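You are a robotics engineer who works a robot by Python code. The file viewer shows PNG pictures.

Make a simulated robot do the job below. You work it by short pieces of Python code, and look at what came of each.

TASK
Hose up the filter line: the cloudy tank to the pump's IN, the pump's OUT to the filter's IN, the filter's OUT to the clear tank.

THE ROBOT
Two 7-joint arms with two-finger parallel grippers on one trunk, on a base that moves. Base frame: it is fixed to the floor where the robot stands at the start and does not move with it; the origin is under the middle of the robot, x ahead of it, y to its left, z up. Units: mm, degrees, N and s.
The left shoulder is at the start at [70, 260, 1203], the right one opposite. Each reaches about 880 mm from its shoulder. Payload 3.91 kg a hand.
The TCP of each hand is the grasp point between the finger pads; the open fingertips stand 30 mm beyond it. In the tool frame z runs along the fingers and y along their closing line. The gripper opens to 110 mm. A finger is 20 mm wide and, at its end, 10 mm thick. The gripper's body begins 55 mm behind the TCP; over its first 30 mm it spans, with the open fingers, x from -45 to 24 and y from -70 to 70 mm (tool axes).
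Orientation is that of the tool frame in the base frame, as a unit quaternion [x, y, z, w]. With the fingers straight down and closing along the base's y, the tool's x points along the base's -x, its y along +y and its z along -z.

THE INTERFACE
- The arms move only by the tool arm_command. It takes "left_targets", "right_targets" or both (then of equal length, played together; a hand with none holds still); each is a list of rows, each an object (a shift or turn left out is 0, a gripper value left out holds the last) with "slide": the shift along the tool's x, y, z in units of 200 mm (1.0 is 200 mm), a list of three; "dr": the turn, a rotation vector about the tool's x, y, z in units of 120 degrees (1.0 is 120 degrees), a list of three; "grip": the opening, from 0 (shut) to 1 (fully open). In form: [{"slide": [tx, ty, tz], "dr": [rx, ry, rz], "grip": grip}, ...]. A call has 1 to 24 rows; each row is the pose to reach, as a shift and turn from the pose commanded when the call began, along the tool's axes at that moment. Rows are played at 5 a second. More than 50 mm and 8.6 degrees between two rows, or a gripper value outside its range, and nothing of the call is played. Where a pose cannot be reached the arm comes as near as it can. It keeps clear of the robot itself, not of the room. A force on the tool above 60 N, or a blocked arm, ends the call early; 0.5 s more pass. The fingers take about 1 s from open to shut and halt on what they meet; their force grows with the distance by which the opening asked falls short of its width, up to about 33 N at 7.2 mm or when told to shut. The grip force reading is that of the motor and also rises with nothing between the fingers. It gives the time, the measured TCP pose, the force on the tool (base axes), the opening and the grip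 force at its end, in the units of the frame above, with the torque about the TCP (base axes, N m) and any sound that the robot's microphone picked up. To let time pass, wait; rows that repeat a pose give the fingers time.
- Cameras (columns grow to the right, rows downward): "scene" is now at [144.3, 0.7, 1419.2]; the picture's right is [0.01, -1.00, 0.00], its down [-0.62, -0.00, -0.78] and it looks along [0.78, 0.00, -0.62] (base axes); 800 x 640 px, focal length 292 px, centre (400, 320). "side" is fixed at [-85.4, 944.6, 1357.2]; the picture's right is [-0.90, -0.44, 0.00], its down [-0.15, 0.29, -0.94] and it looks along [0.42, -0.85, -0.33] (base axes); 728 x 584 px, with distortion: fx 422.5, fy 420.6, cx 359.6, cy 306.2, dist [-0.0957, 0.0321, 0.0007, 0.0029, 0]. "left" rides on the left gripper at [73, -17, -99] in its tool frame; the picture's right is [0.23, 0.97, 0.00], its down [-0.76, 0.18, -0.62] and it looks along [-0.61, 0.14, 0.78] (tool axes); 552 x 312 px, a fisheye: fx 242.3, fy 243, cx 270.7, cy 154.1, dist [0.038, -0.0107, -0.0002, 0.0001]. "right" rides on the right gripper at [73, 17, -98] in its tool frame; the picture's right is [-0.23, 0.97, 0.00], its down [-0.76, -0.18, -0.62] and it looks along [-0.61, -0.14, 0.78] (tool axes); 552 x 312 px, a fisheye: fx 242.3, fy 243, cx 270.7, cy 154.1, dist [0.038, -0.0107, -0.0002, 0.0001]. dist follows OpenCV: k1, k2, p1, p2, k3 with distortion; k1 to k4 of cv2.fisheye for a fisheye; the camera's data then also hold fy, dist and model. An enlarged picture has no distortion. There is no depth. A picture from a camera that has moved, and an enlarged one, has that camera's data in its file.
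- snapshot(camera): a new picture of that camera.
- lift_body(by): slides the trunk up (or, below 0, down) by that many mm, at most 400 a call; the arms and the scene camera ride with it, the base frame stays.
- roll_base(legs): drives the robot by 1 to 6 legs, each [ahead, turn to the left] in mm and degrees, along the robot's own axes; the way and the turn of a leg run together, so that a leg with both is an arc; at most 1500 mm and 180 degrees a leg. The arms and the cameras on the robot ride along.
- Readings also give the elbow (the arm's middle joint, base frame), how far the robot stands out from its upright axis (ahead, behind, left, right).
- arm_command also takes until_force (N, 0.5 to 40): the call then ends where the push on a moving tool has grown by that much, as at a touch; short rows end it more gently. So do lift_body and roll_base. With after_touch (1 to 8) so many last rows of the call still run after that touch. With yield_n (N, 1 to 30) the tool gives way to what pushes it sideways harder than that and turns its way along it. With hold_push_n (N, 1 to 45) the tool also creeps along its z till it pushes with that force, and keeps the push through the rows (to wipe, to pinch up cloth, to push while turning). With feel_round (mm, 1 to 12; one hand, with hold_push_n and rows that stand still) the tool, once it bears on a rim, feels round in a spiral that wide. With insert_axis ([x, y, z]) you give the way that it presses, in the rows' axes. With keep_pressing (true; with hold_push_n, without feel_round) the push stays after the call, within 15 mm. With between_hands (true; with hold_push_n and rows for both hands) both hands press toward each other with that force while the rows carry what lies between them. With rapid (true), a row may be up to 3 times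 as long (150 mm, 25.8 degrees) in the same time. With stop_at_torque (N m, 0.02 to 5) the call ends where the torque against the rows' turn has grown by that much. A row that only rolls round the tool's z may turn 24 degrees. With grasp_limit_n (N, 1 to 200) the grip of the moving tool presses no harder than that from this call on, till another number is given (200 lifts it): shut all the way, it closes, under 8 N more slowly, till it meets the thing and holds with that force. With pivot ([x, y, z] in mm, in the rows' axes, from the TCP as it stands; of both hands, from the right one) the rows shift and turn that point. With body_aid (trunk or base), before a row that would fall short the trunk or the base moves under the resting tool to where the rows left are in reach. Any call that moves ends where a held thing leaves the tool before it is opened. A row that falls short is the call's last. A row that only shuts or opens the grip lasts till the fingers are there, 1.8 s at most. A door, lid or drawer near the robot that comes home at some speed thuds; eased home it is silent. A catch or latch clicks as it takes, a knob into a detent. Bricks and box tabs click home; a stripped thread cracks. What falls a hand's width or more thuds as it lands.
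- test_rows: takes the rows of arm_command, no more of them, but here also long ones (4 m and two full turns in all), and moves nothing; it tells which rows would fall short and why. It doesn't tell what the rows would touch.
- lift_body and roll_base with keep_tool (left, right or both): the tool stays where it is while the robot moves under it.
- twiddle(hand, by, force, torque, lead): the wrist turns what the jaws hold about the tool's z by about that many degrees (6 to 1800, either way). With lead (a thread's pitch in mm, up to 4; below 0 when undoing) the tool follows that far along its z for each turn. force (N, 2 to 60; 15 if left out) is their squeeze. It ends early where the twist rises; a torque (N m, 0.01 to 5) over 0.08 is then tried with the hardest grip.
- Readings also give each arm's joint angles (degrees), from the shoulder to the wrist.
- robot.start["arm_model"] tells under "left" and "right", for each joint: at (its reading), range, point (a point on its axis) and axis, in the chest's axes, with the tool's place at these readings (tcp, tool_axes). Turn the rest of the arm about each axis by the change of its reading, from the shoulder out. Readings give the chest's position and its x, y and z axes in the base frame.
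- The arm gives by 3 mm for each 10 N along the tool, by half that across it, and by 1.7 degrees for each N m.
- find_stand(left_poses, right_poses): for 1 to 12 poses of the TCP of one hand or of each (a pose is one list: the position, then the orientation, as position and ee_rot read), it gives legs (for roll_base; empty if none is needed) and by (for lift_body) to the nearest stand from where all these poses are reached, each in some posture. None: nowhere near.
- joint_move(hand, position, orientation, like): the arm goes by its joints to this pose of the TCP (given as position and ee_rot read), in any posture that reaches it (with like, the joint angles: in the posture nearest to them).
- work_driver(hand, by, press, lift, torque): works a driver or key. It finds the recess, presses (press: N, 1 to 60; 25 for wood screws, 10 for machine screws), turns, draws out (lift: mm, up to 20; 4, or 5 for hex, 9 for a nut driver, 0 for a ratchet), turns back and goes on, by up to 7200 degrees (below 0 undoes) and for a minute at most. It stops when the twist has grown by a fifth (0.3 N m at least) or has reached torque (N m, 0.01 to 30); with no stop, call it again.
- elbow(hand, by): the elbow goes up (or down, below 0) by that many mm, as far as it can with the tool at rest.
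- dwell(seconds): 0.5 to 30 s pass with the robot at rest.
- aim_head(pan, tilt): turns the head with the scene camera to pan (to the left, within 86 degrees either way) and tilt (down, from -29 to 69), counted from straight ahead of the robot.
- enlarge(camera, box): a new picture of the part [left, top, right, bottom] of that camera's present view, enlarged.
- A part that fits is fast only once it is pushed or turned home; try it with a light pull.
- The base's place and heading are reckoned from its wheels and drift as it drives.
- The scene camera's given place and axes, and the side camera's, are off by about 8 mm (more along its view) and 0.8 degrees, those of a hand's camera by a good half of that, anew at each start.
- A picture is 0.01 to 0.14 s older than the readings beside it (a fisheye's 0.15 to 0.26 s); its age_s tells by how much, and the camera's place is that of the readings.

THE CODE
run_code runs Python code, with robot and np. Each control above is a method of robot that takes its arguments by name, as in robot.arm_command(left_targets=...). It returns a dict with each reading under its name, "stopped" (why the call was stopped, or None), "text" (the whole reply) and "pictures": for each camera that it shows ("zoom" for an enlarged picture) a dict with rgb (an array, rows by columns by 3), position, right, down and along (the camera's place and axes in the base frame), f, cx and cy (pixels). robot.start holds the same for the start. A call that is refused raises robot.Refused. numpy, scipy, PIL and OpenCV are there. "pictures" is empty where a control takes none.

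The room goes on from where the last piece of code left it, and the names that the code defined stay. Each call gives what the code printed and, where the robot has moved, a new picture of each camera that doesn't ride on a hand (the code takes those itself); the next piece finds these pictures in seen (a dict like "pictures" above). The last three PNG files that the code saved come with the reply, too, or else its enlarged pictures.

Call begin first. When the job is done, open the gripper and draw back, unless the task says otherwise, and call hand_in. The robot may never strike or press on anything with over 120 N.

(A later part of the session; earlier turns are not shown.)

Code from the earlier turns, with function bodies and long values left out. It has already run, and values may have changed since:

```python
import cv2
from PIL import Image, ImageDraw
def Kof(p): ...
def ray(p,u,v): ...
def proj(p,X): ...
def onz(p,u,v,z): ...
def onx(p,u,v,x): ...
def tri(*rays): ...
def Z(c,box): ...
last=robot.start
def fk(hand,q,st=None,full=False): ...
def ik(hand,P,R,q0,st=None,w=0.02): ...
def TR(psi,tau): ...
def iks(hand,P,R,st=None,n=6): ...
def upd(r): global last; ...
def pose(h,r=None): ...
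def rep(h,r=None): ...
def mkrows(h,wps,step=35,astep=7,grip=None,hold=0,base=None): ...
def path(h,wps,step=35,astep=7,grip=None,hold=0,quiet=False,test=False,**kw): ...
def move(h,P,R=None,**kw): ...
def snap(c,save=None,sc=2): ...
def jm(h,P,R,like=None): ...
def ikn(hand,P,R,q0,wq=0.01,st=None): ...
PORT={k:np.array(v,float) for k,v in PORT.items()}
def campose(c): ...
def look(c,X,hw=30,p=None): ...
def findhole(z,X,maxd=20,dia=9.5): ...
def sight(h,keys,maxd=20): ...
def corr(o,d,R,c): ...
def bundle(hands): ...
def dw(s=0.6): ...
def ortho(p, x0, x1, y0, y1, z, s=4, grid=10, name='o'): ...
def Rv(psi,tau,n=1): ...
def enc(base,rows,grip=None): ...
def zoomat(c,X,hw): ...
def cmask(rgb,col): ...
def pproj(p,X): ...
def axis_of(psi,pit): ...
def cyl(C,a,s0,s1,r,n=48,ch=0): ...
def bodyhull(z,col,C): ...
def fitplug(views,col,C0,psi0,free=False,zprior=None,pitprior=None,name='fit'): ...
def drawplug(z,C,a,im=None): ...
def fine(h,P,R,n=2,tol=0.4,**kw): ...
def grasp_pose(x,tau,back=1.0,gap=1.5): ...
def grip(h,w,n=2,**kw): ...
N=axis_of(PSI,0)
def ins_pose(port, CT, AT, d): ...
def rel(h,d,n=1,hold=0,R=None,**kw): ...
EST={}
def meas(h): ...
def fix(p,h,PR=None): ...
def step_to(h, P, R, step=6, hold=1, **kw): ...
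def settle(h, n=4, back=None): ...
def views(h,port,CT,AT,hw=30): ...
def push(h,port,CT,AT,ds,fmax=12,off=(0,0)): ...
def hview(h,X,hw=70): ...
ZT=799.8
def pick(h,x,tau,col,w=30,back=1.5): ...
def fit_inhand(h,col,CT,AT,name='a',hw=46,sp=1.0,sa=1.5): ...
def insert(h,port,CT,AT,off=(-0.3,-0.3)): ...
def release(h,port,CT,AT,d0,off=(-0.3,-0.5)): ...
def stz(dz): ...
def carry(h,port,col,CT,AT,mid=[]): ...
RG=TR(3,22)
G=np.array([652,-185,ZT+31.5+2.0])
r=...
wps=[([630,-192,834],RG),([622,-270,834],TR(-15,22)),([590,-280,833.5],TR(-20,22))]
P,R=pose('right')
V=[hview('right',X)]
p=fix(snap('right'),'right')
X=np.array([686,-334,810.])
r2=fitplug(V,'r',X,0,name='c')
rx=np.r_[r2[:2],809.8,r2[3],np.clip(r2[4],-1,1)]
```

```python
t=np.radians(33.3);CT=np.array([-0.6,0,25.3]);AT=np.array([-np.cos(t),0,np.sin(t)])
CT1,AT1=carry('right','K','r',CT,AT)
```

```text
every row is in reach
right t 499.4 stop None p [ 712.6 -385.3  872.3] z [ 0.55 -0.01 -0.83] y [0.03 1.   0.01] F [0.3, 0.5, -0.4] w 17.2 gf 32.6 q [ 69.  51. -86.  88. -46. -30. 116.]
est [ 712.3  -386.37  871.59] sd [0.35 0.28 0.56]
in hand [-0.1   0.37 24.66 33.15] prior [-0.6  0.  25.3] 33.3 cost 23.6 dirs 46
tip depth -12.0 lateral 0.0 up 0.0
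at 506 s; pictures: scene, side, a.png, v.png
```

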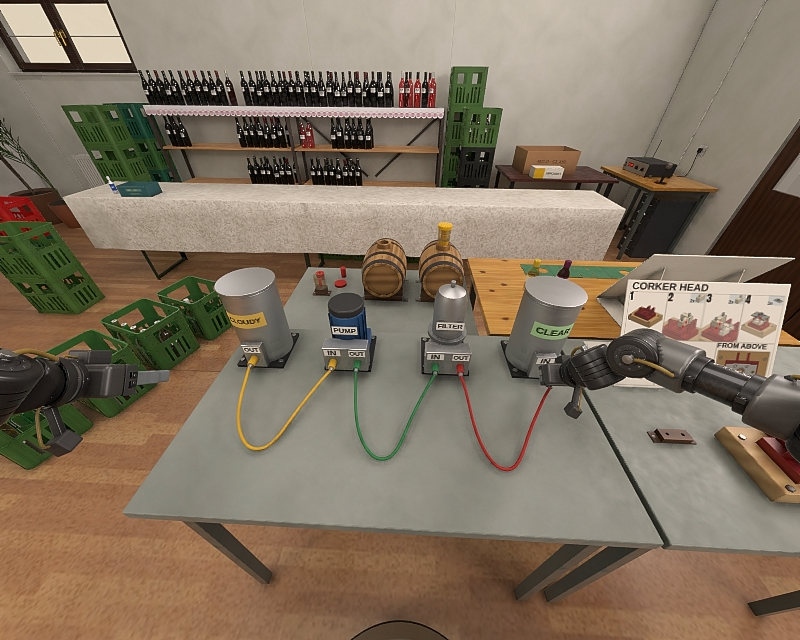

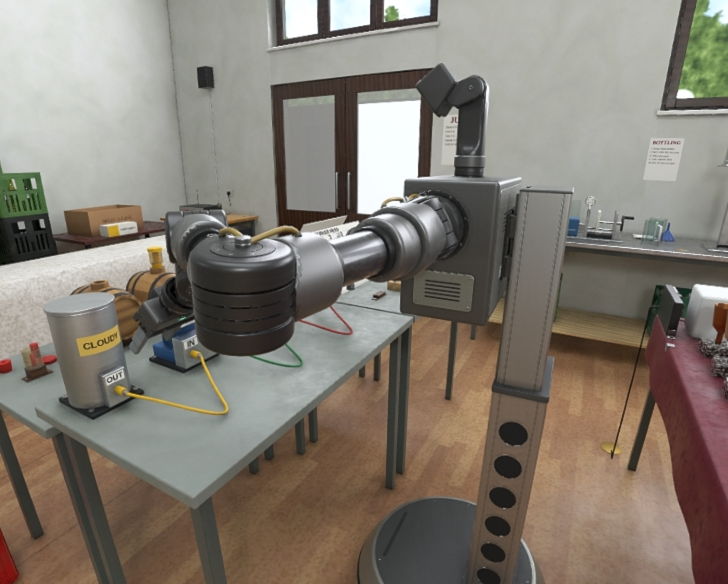

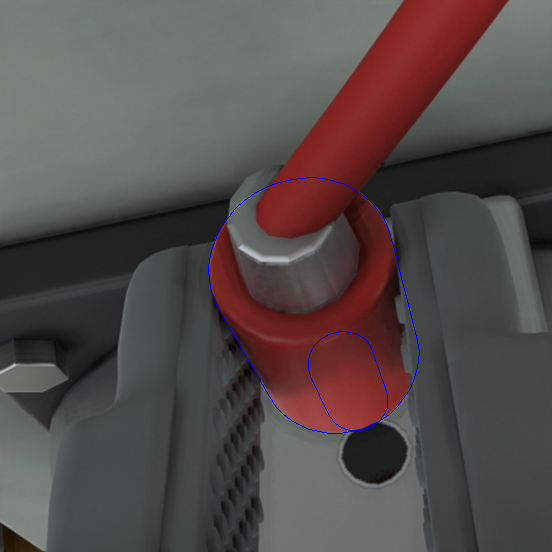

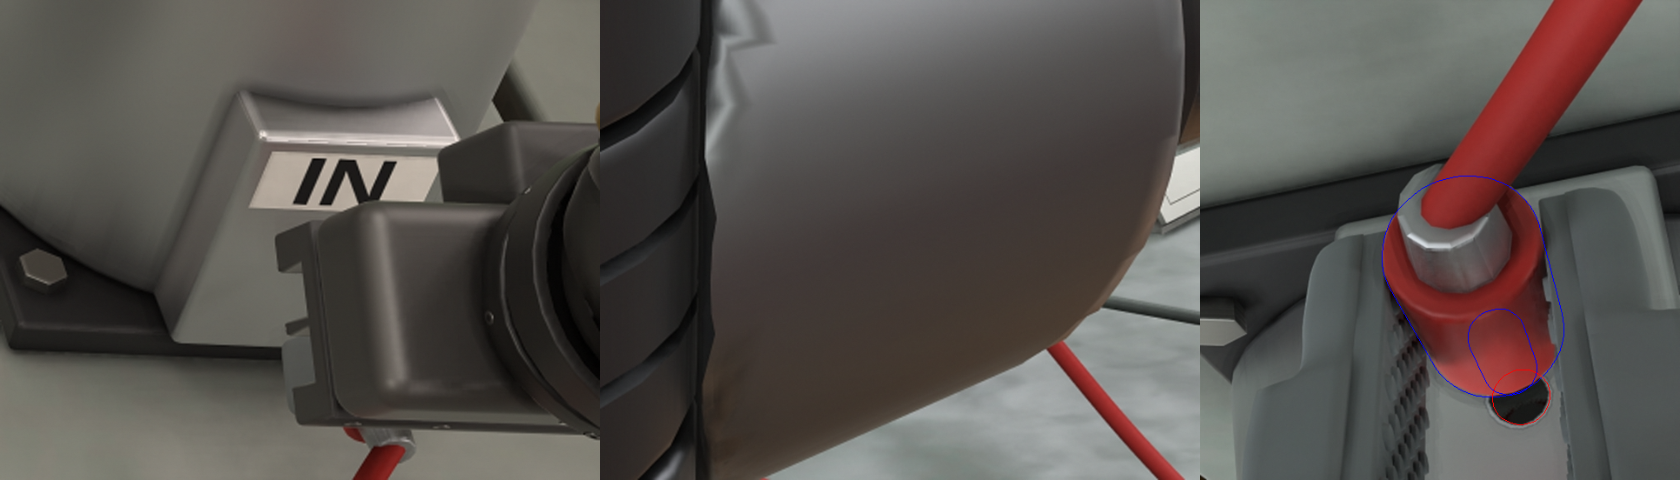

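```python
insert('right','K',CT1,AT1,off=(-0.6,-0.2))
views('right','K',CT1,AT1)
```

```text
cmd -3.0 meas d -1.9 lat -0.7 up 0.8  F ax -0.0 lat 0.3 z -0.1 [-0.03, -0.02, 0.01] 17.2 None []
cmd 0.0 meas d -1.3 lat -0.1 up 0.6  F ax -0.3 lat 0.0 z -0.0 [0.03, 0.01, 0.01] 17.2 None []
cmd 2.0 meas d 2.0 lat -0.4 up -0.3  F ax 0.1 lat 0.2 z -0.6 [0.0, 0.02, 0.01] 17.2 None []
cmd 4.0 meas d 3.7 lat -0.0 up -0.2  F ax -0.3 lat 0.7 z -1.0 [0.05, 0.08, 0.03] 17.2 None []
cmd 6.0 meas d 4.7 lat -0.3 up 0.6  F ax -2.0 lat 1.7 z -0.1 [0.03, 0.06, 0.04] 17.2 None []
cmd 8.0 meas d 5.6 lat 0.2 up -0.2  F ax -4.5 lat 2.5 z -0.4 [0.03, 0.12, 0.05] 17.2 None []
cmd 10.0 meas d 9.0 lat 1.1 up 0.1  F ax -3.3 lat 1.7 z -0.7 [0.05, 0.09, 0.06] 17.2 None []
cmd 12.0 meas d 9.7 lat 0.7 up -0.3  F ax -5.3 lat 1.9 z -0.2 [0.04, 0.09, 0.05] 17.2 None []
cmd 14.0 meas d 10.9 lat 0.0 up 0.7  F ax -6.8 lat 2.1 z 0.1 [0.07, 0.13, 0.07] 17.2 None []
cmd 16.0 meas d 11.6 lat -0.5 up 0.4  F ax -10.0 lat 1.7 z 0.4 [0.04, 0.19, 0.07] 17.2 None []
cmd 17.5 meas d 13.0 lat -0.1 up 0.0  F ax -12.7 lat 1.2 z 0.3 [0.04, 0.19, 0.03] 17.2 None []
cmd 19.0 meas d 15.3 lat -0.3 up -0.5  F ax -10.4 lat 1.2 z -0.2 [0.06, 0.2, 0.1] 17.2 None ['heard: snap']
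cmd 20.5 meas d 16.7 lat -0.0 up 0.1  F ax -10.2 lat 2.1 z 0.4 [0.04, 0.23, 0.06] 17.2 None []
cmd 22.0 meas d 16.6 lat -0.2 up 0.0  F ax -13.6 lat 2.5 z 0.5 [0.09, 0.22, 0.07] 17.2 None []
cmd 23.5 meas d 16.8 lat -0.7 up -0.5  F ax -16.3 lat 2.3 z 0.3 [0.07, 0.25, 0.02] 17.2 None []
cmd 25.0 meas d 16.9 lat -0.1 up -0.4  F ax -20.1 lat 2.5 z 0.4 [0.09, 0.29, -0.01] 17.2 None []
tip depth 25.0 lateral -0.6 up -0.2
at 522 s; pictures: scene, side, v.png
```

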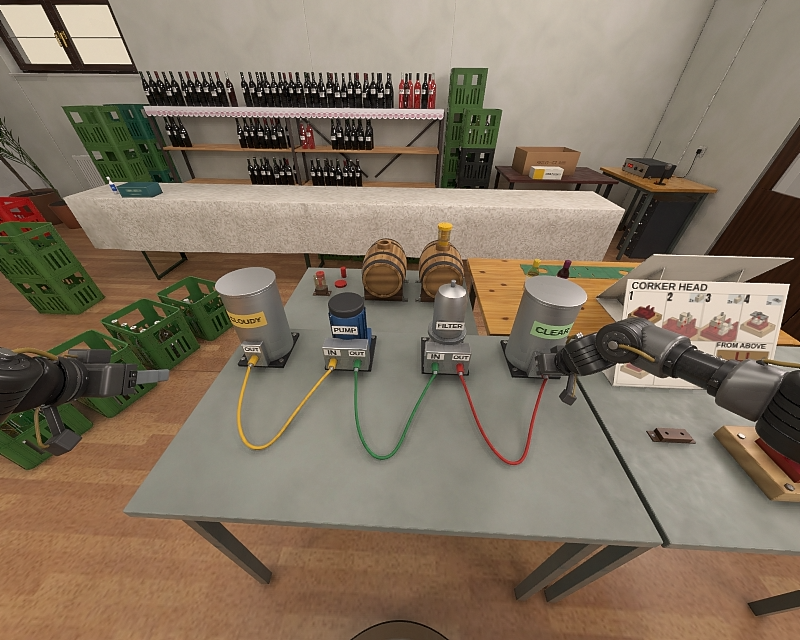

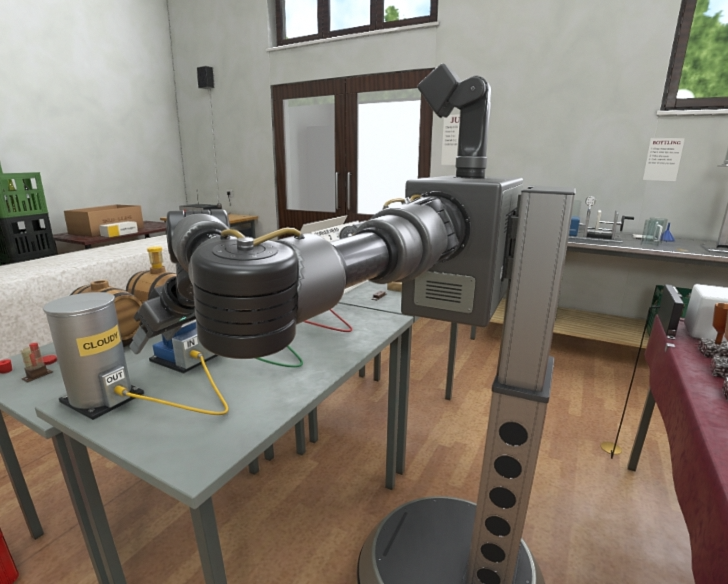

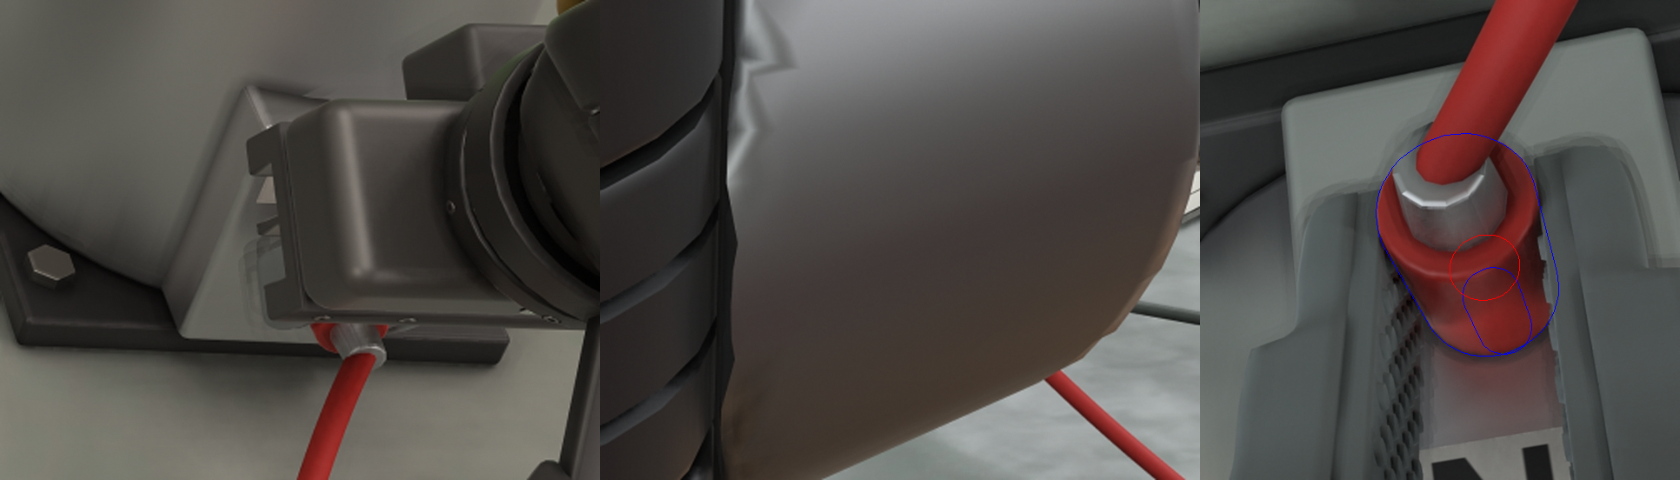

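```python
release('right','K',CT1,AT1,16.3,off=(0,-0.1))
move('right',[680,-380,960],TR(10,25),grip=110)
ims=[]
def chk(h,k):
    dw(.7);z=fix(look(h,PORT[k]-N*14,30),h);ims.append(cv2.resize(drawplug(z,PORT[k]-N*14,N),(400,400)))
for P,psi,tau,kk in [([700,-420,980],55,15,['K']),([700,-230,980],55,15,['FO','FI']),([690,-20,980],45,15,['PO','PI'])]:
    r=move('right',P,TR(psi,tau),test=True)
    if 'every row' in r['text']:
        move('right',P,TR(psi,tau),quiet=True)
        for k in kk: chk('right',k)
z=zoomat('side',PORT['C'],25);ims.append(cv2.resize(z['rgb'],(400,400)))
while len(ims)<6: ims.append(np.zeros((400,400,3),np.uint8))
Image.fromarray(np.concatenate([np.concatenate(ims[:3],1),np.concatenate(ims[3:6],1)],0)).save('a.png');rep('right')
```

```text
cmd 19.3 meas d 16.5 lat -0.0 up -0.5  F ax -9.6 lat 1.1 z -0.1 [0.01, 0.18, 0.0] 17.2 None []
cmd 16.3 meas d 16.7 lat -0.1 up 0.3  F ax -1.5 lat 0.1 z -0.4 [-0.04, 0.04, -0.04] 17.2 None []
cmd 15.1 meas d 16.7 lat -0.0 up 0.2  F ax 1.7 lat 0.2 z -1.6 [0.03, 0.0, 0.0] 17.2 None []
cmd 14.1 meas d 16.8 lat -0.1 up -0.7  F ax 3.8 lat 0.3 z -1.9 [-0.04, 0.0, -0.03] 17.2 None []
cmd 16.3 meas d 16.5 lat -0.2 up -0.5  F ax 0.5 lat 1.0 z -1.8 [0.0, 0.03, 0.02] 17.2 None []
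right t 528.5 stop None p [ 752.2 -387.2  872.7] z [ 0.54 -0.02 -0.84] y [ 0.03  1.   -0.  ] F [0.6, 0.4, -0.4] w 32.5 gf 0.2 q [ 72.  46. -87.  77. -47. -25. 112.]
right t 530.0 stop None p [ 720.  -388.1  909.2] z [ 0.55 -0.02 -0.84] y [ 0.03  1.   -0.  ] F [-1.0, 0.0, -0.8] w 32.5 gf 0.0 q [ 74.  51. -85.  89. -53. -29. 119.]
right t 531.3 stop None p [ 679.1 -378.8  960.6] z [ 0.41  0.08 -0.91] y [-0.17  0.99  0.01] F [0.1, -0.5, -0.4] w 109.9 gf 0.1 q [ 81.  54. -84.  95. -67. -17. 116.]
every row is in reach
every row is in reach
every row is in reach
right t 540.4 stop None p [691.1 -20.4 978.9] z [ 0.18  0.18 -0.97] y [-0.71  0.71 -0.  ] F [0.4, 0.6, -0.1] w 109.9 gf 0.0 q [ 89.   6. -92.  70. -74.  -5. 108.]
at 540 s; pictures: scene, side, a.png
```

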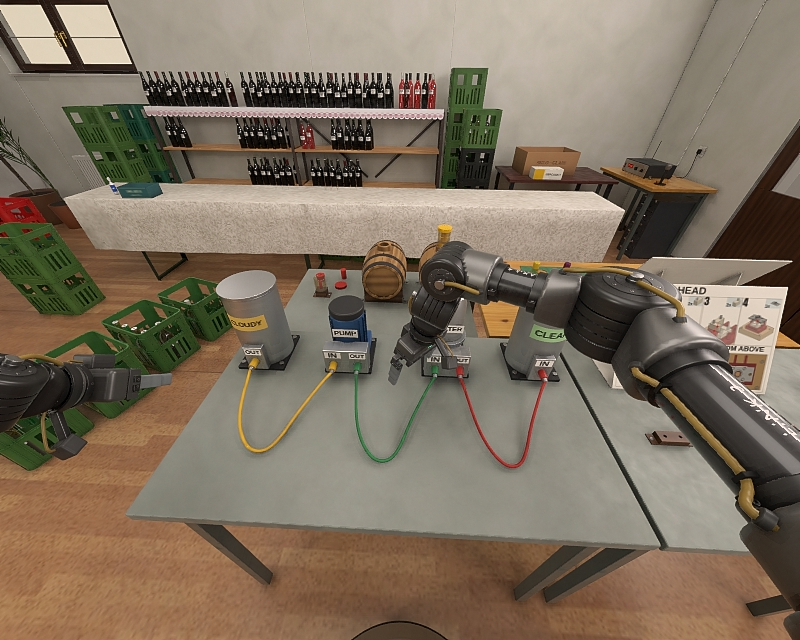

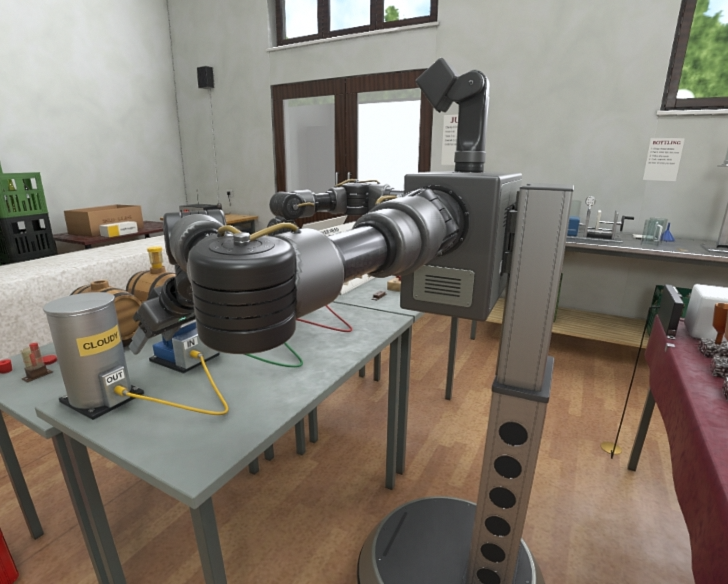

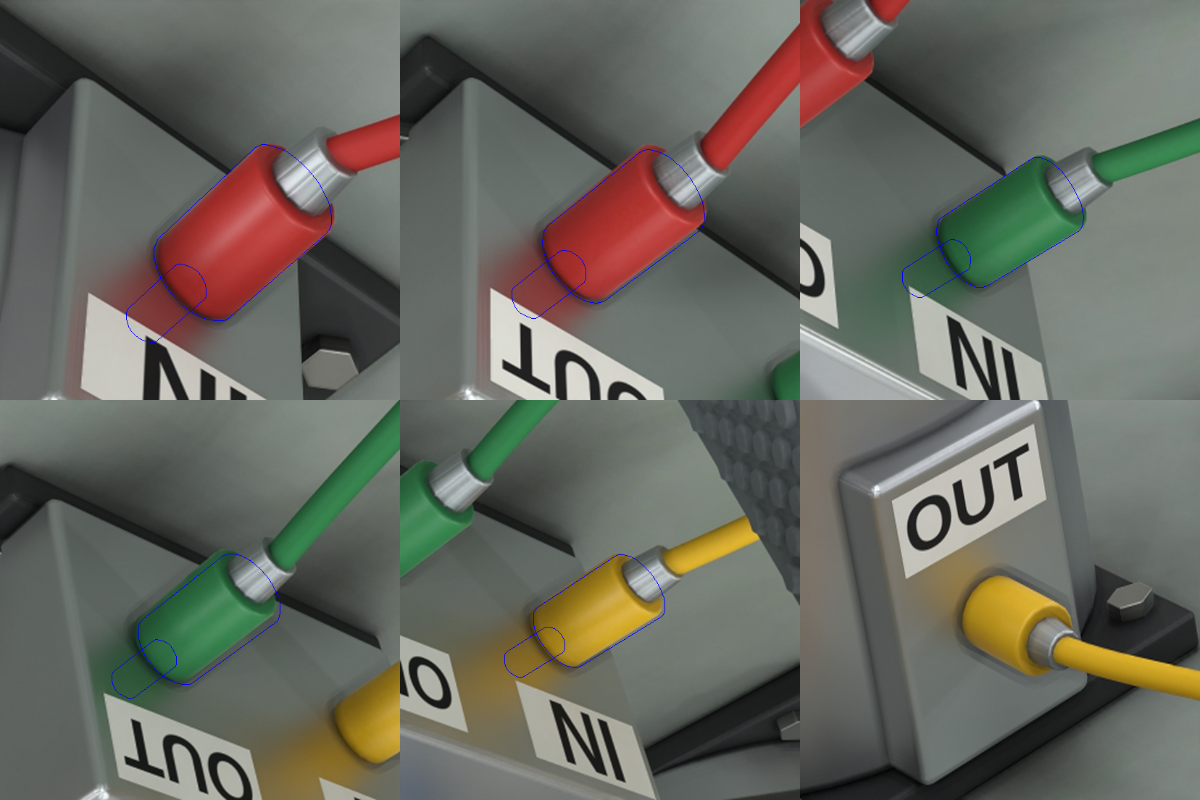

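```python
wps=[([640,-200,1040],TR(25,25)),([560,-420,1130],TR(15,35))]
r=path('right',wps,test=True)
if 'every row' in r['text']: path('right',wps,grip=110)
grip('left',110,2)
dw(3);print(last['left_position'],last['right_position'],[l for l in last['text'].split('\n') if 'heard' in l])
z=Z('scene',[200,250,610,490])
```

```text
every row is in reach
right t 543.7 stop None p [ 558.5 -420.5 1128.4] z [ 0.56  0.16 -0.81] y [-0.26  0.96  0.01] F [-0.2, 0.4, -0.1] w 109.9 gf 0.1 q [104.  77. -85. 126. -74.  -6. 124.]
left t 544.6 stop None p [ 558.7  480.2 1060.7] z [ 0.71 -0.   -0.71] y [0.01 1.   0.  ] F [-0.5, -0.3, -0.2] w 110.2 gf 0.0 q [ 45.  86. -42. 127. -57. -27. 120.]
[558.8, 480.3, 1060.6] [558.4, -420.3, 1128.1] []
at 548 s; pictures: scene, side, 1169_zoom.png
```

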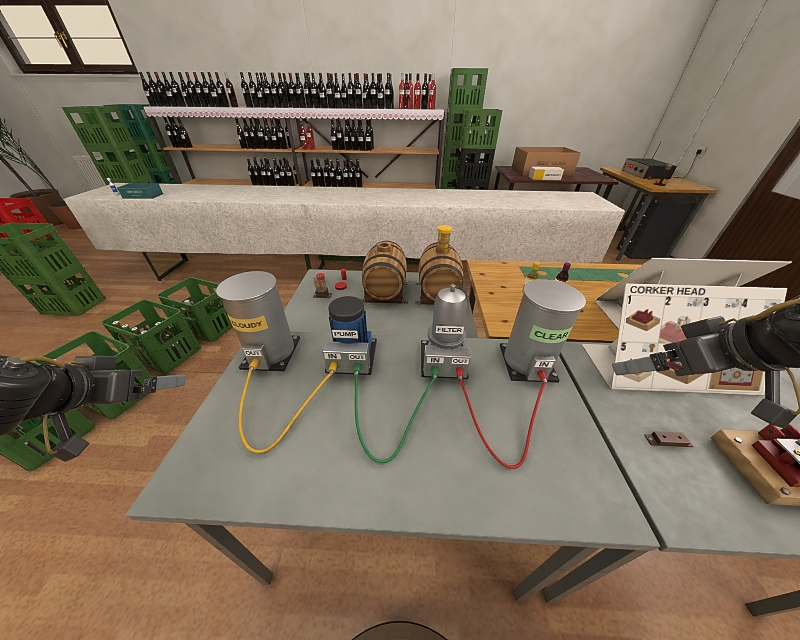

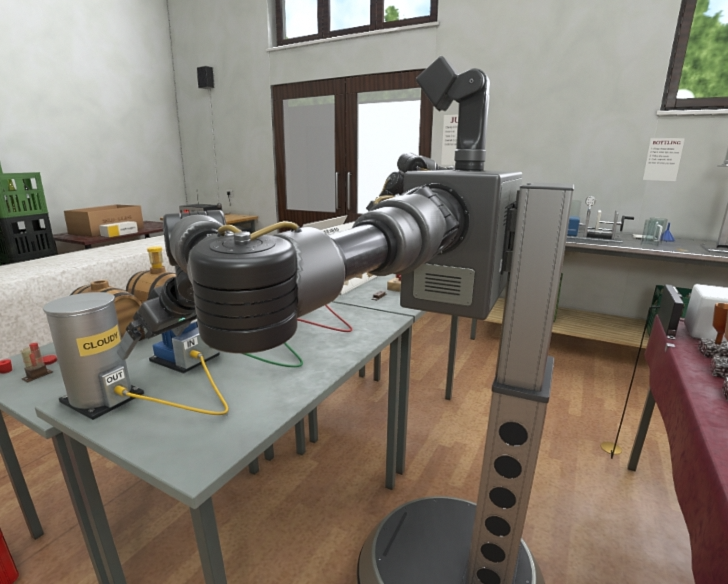

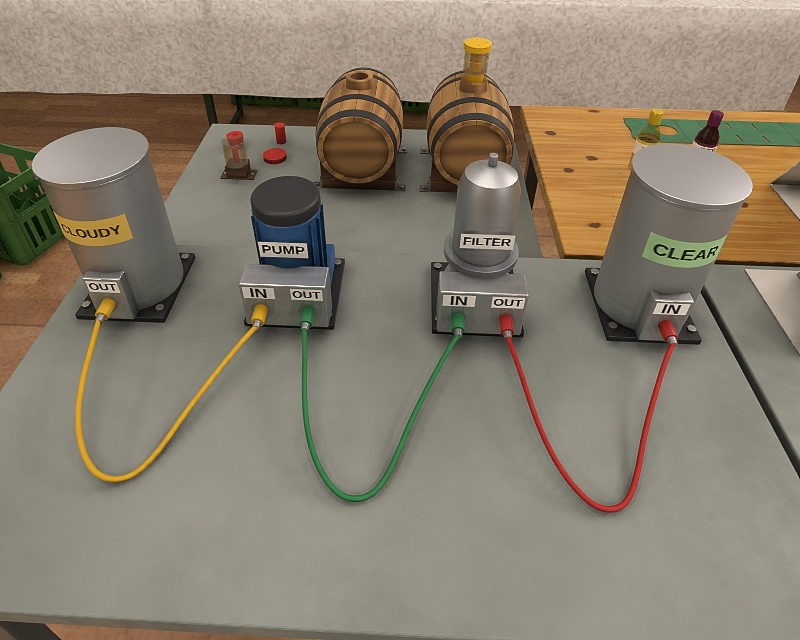

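Request:
hand_in()

```text
Handed in.
```

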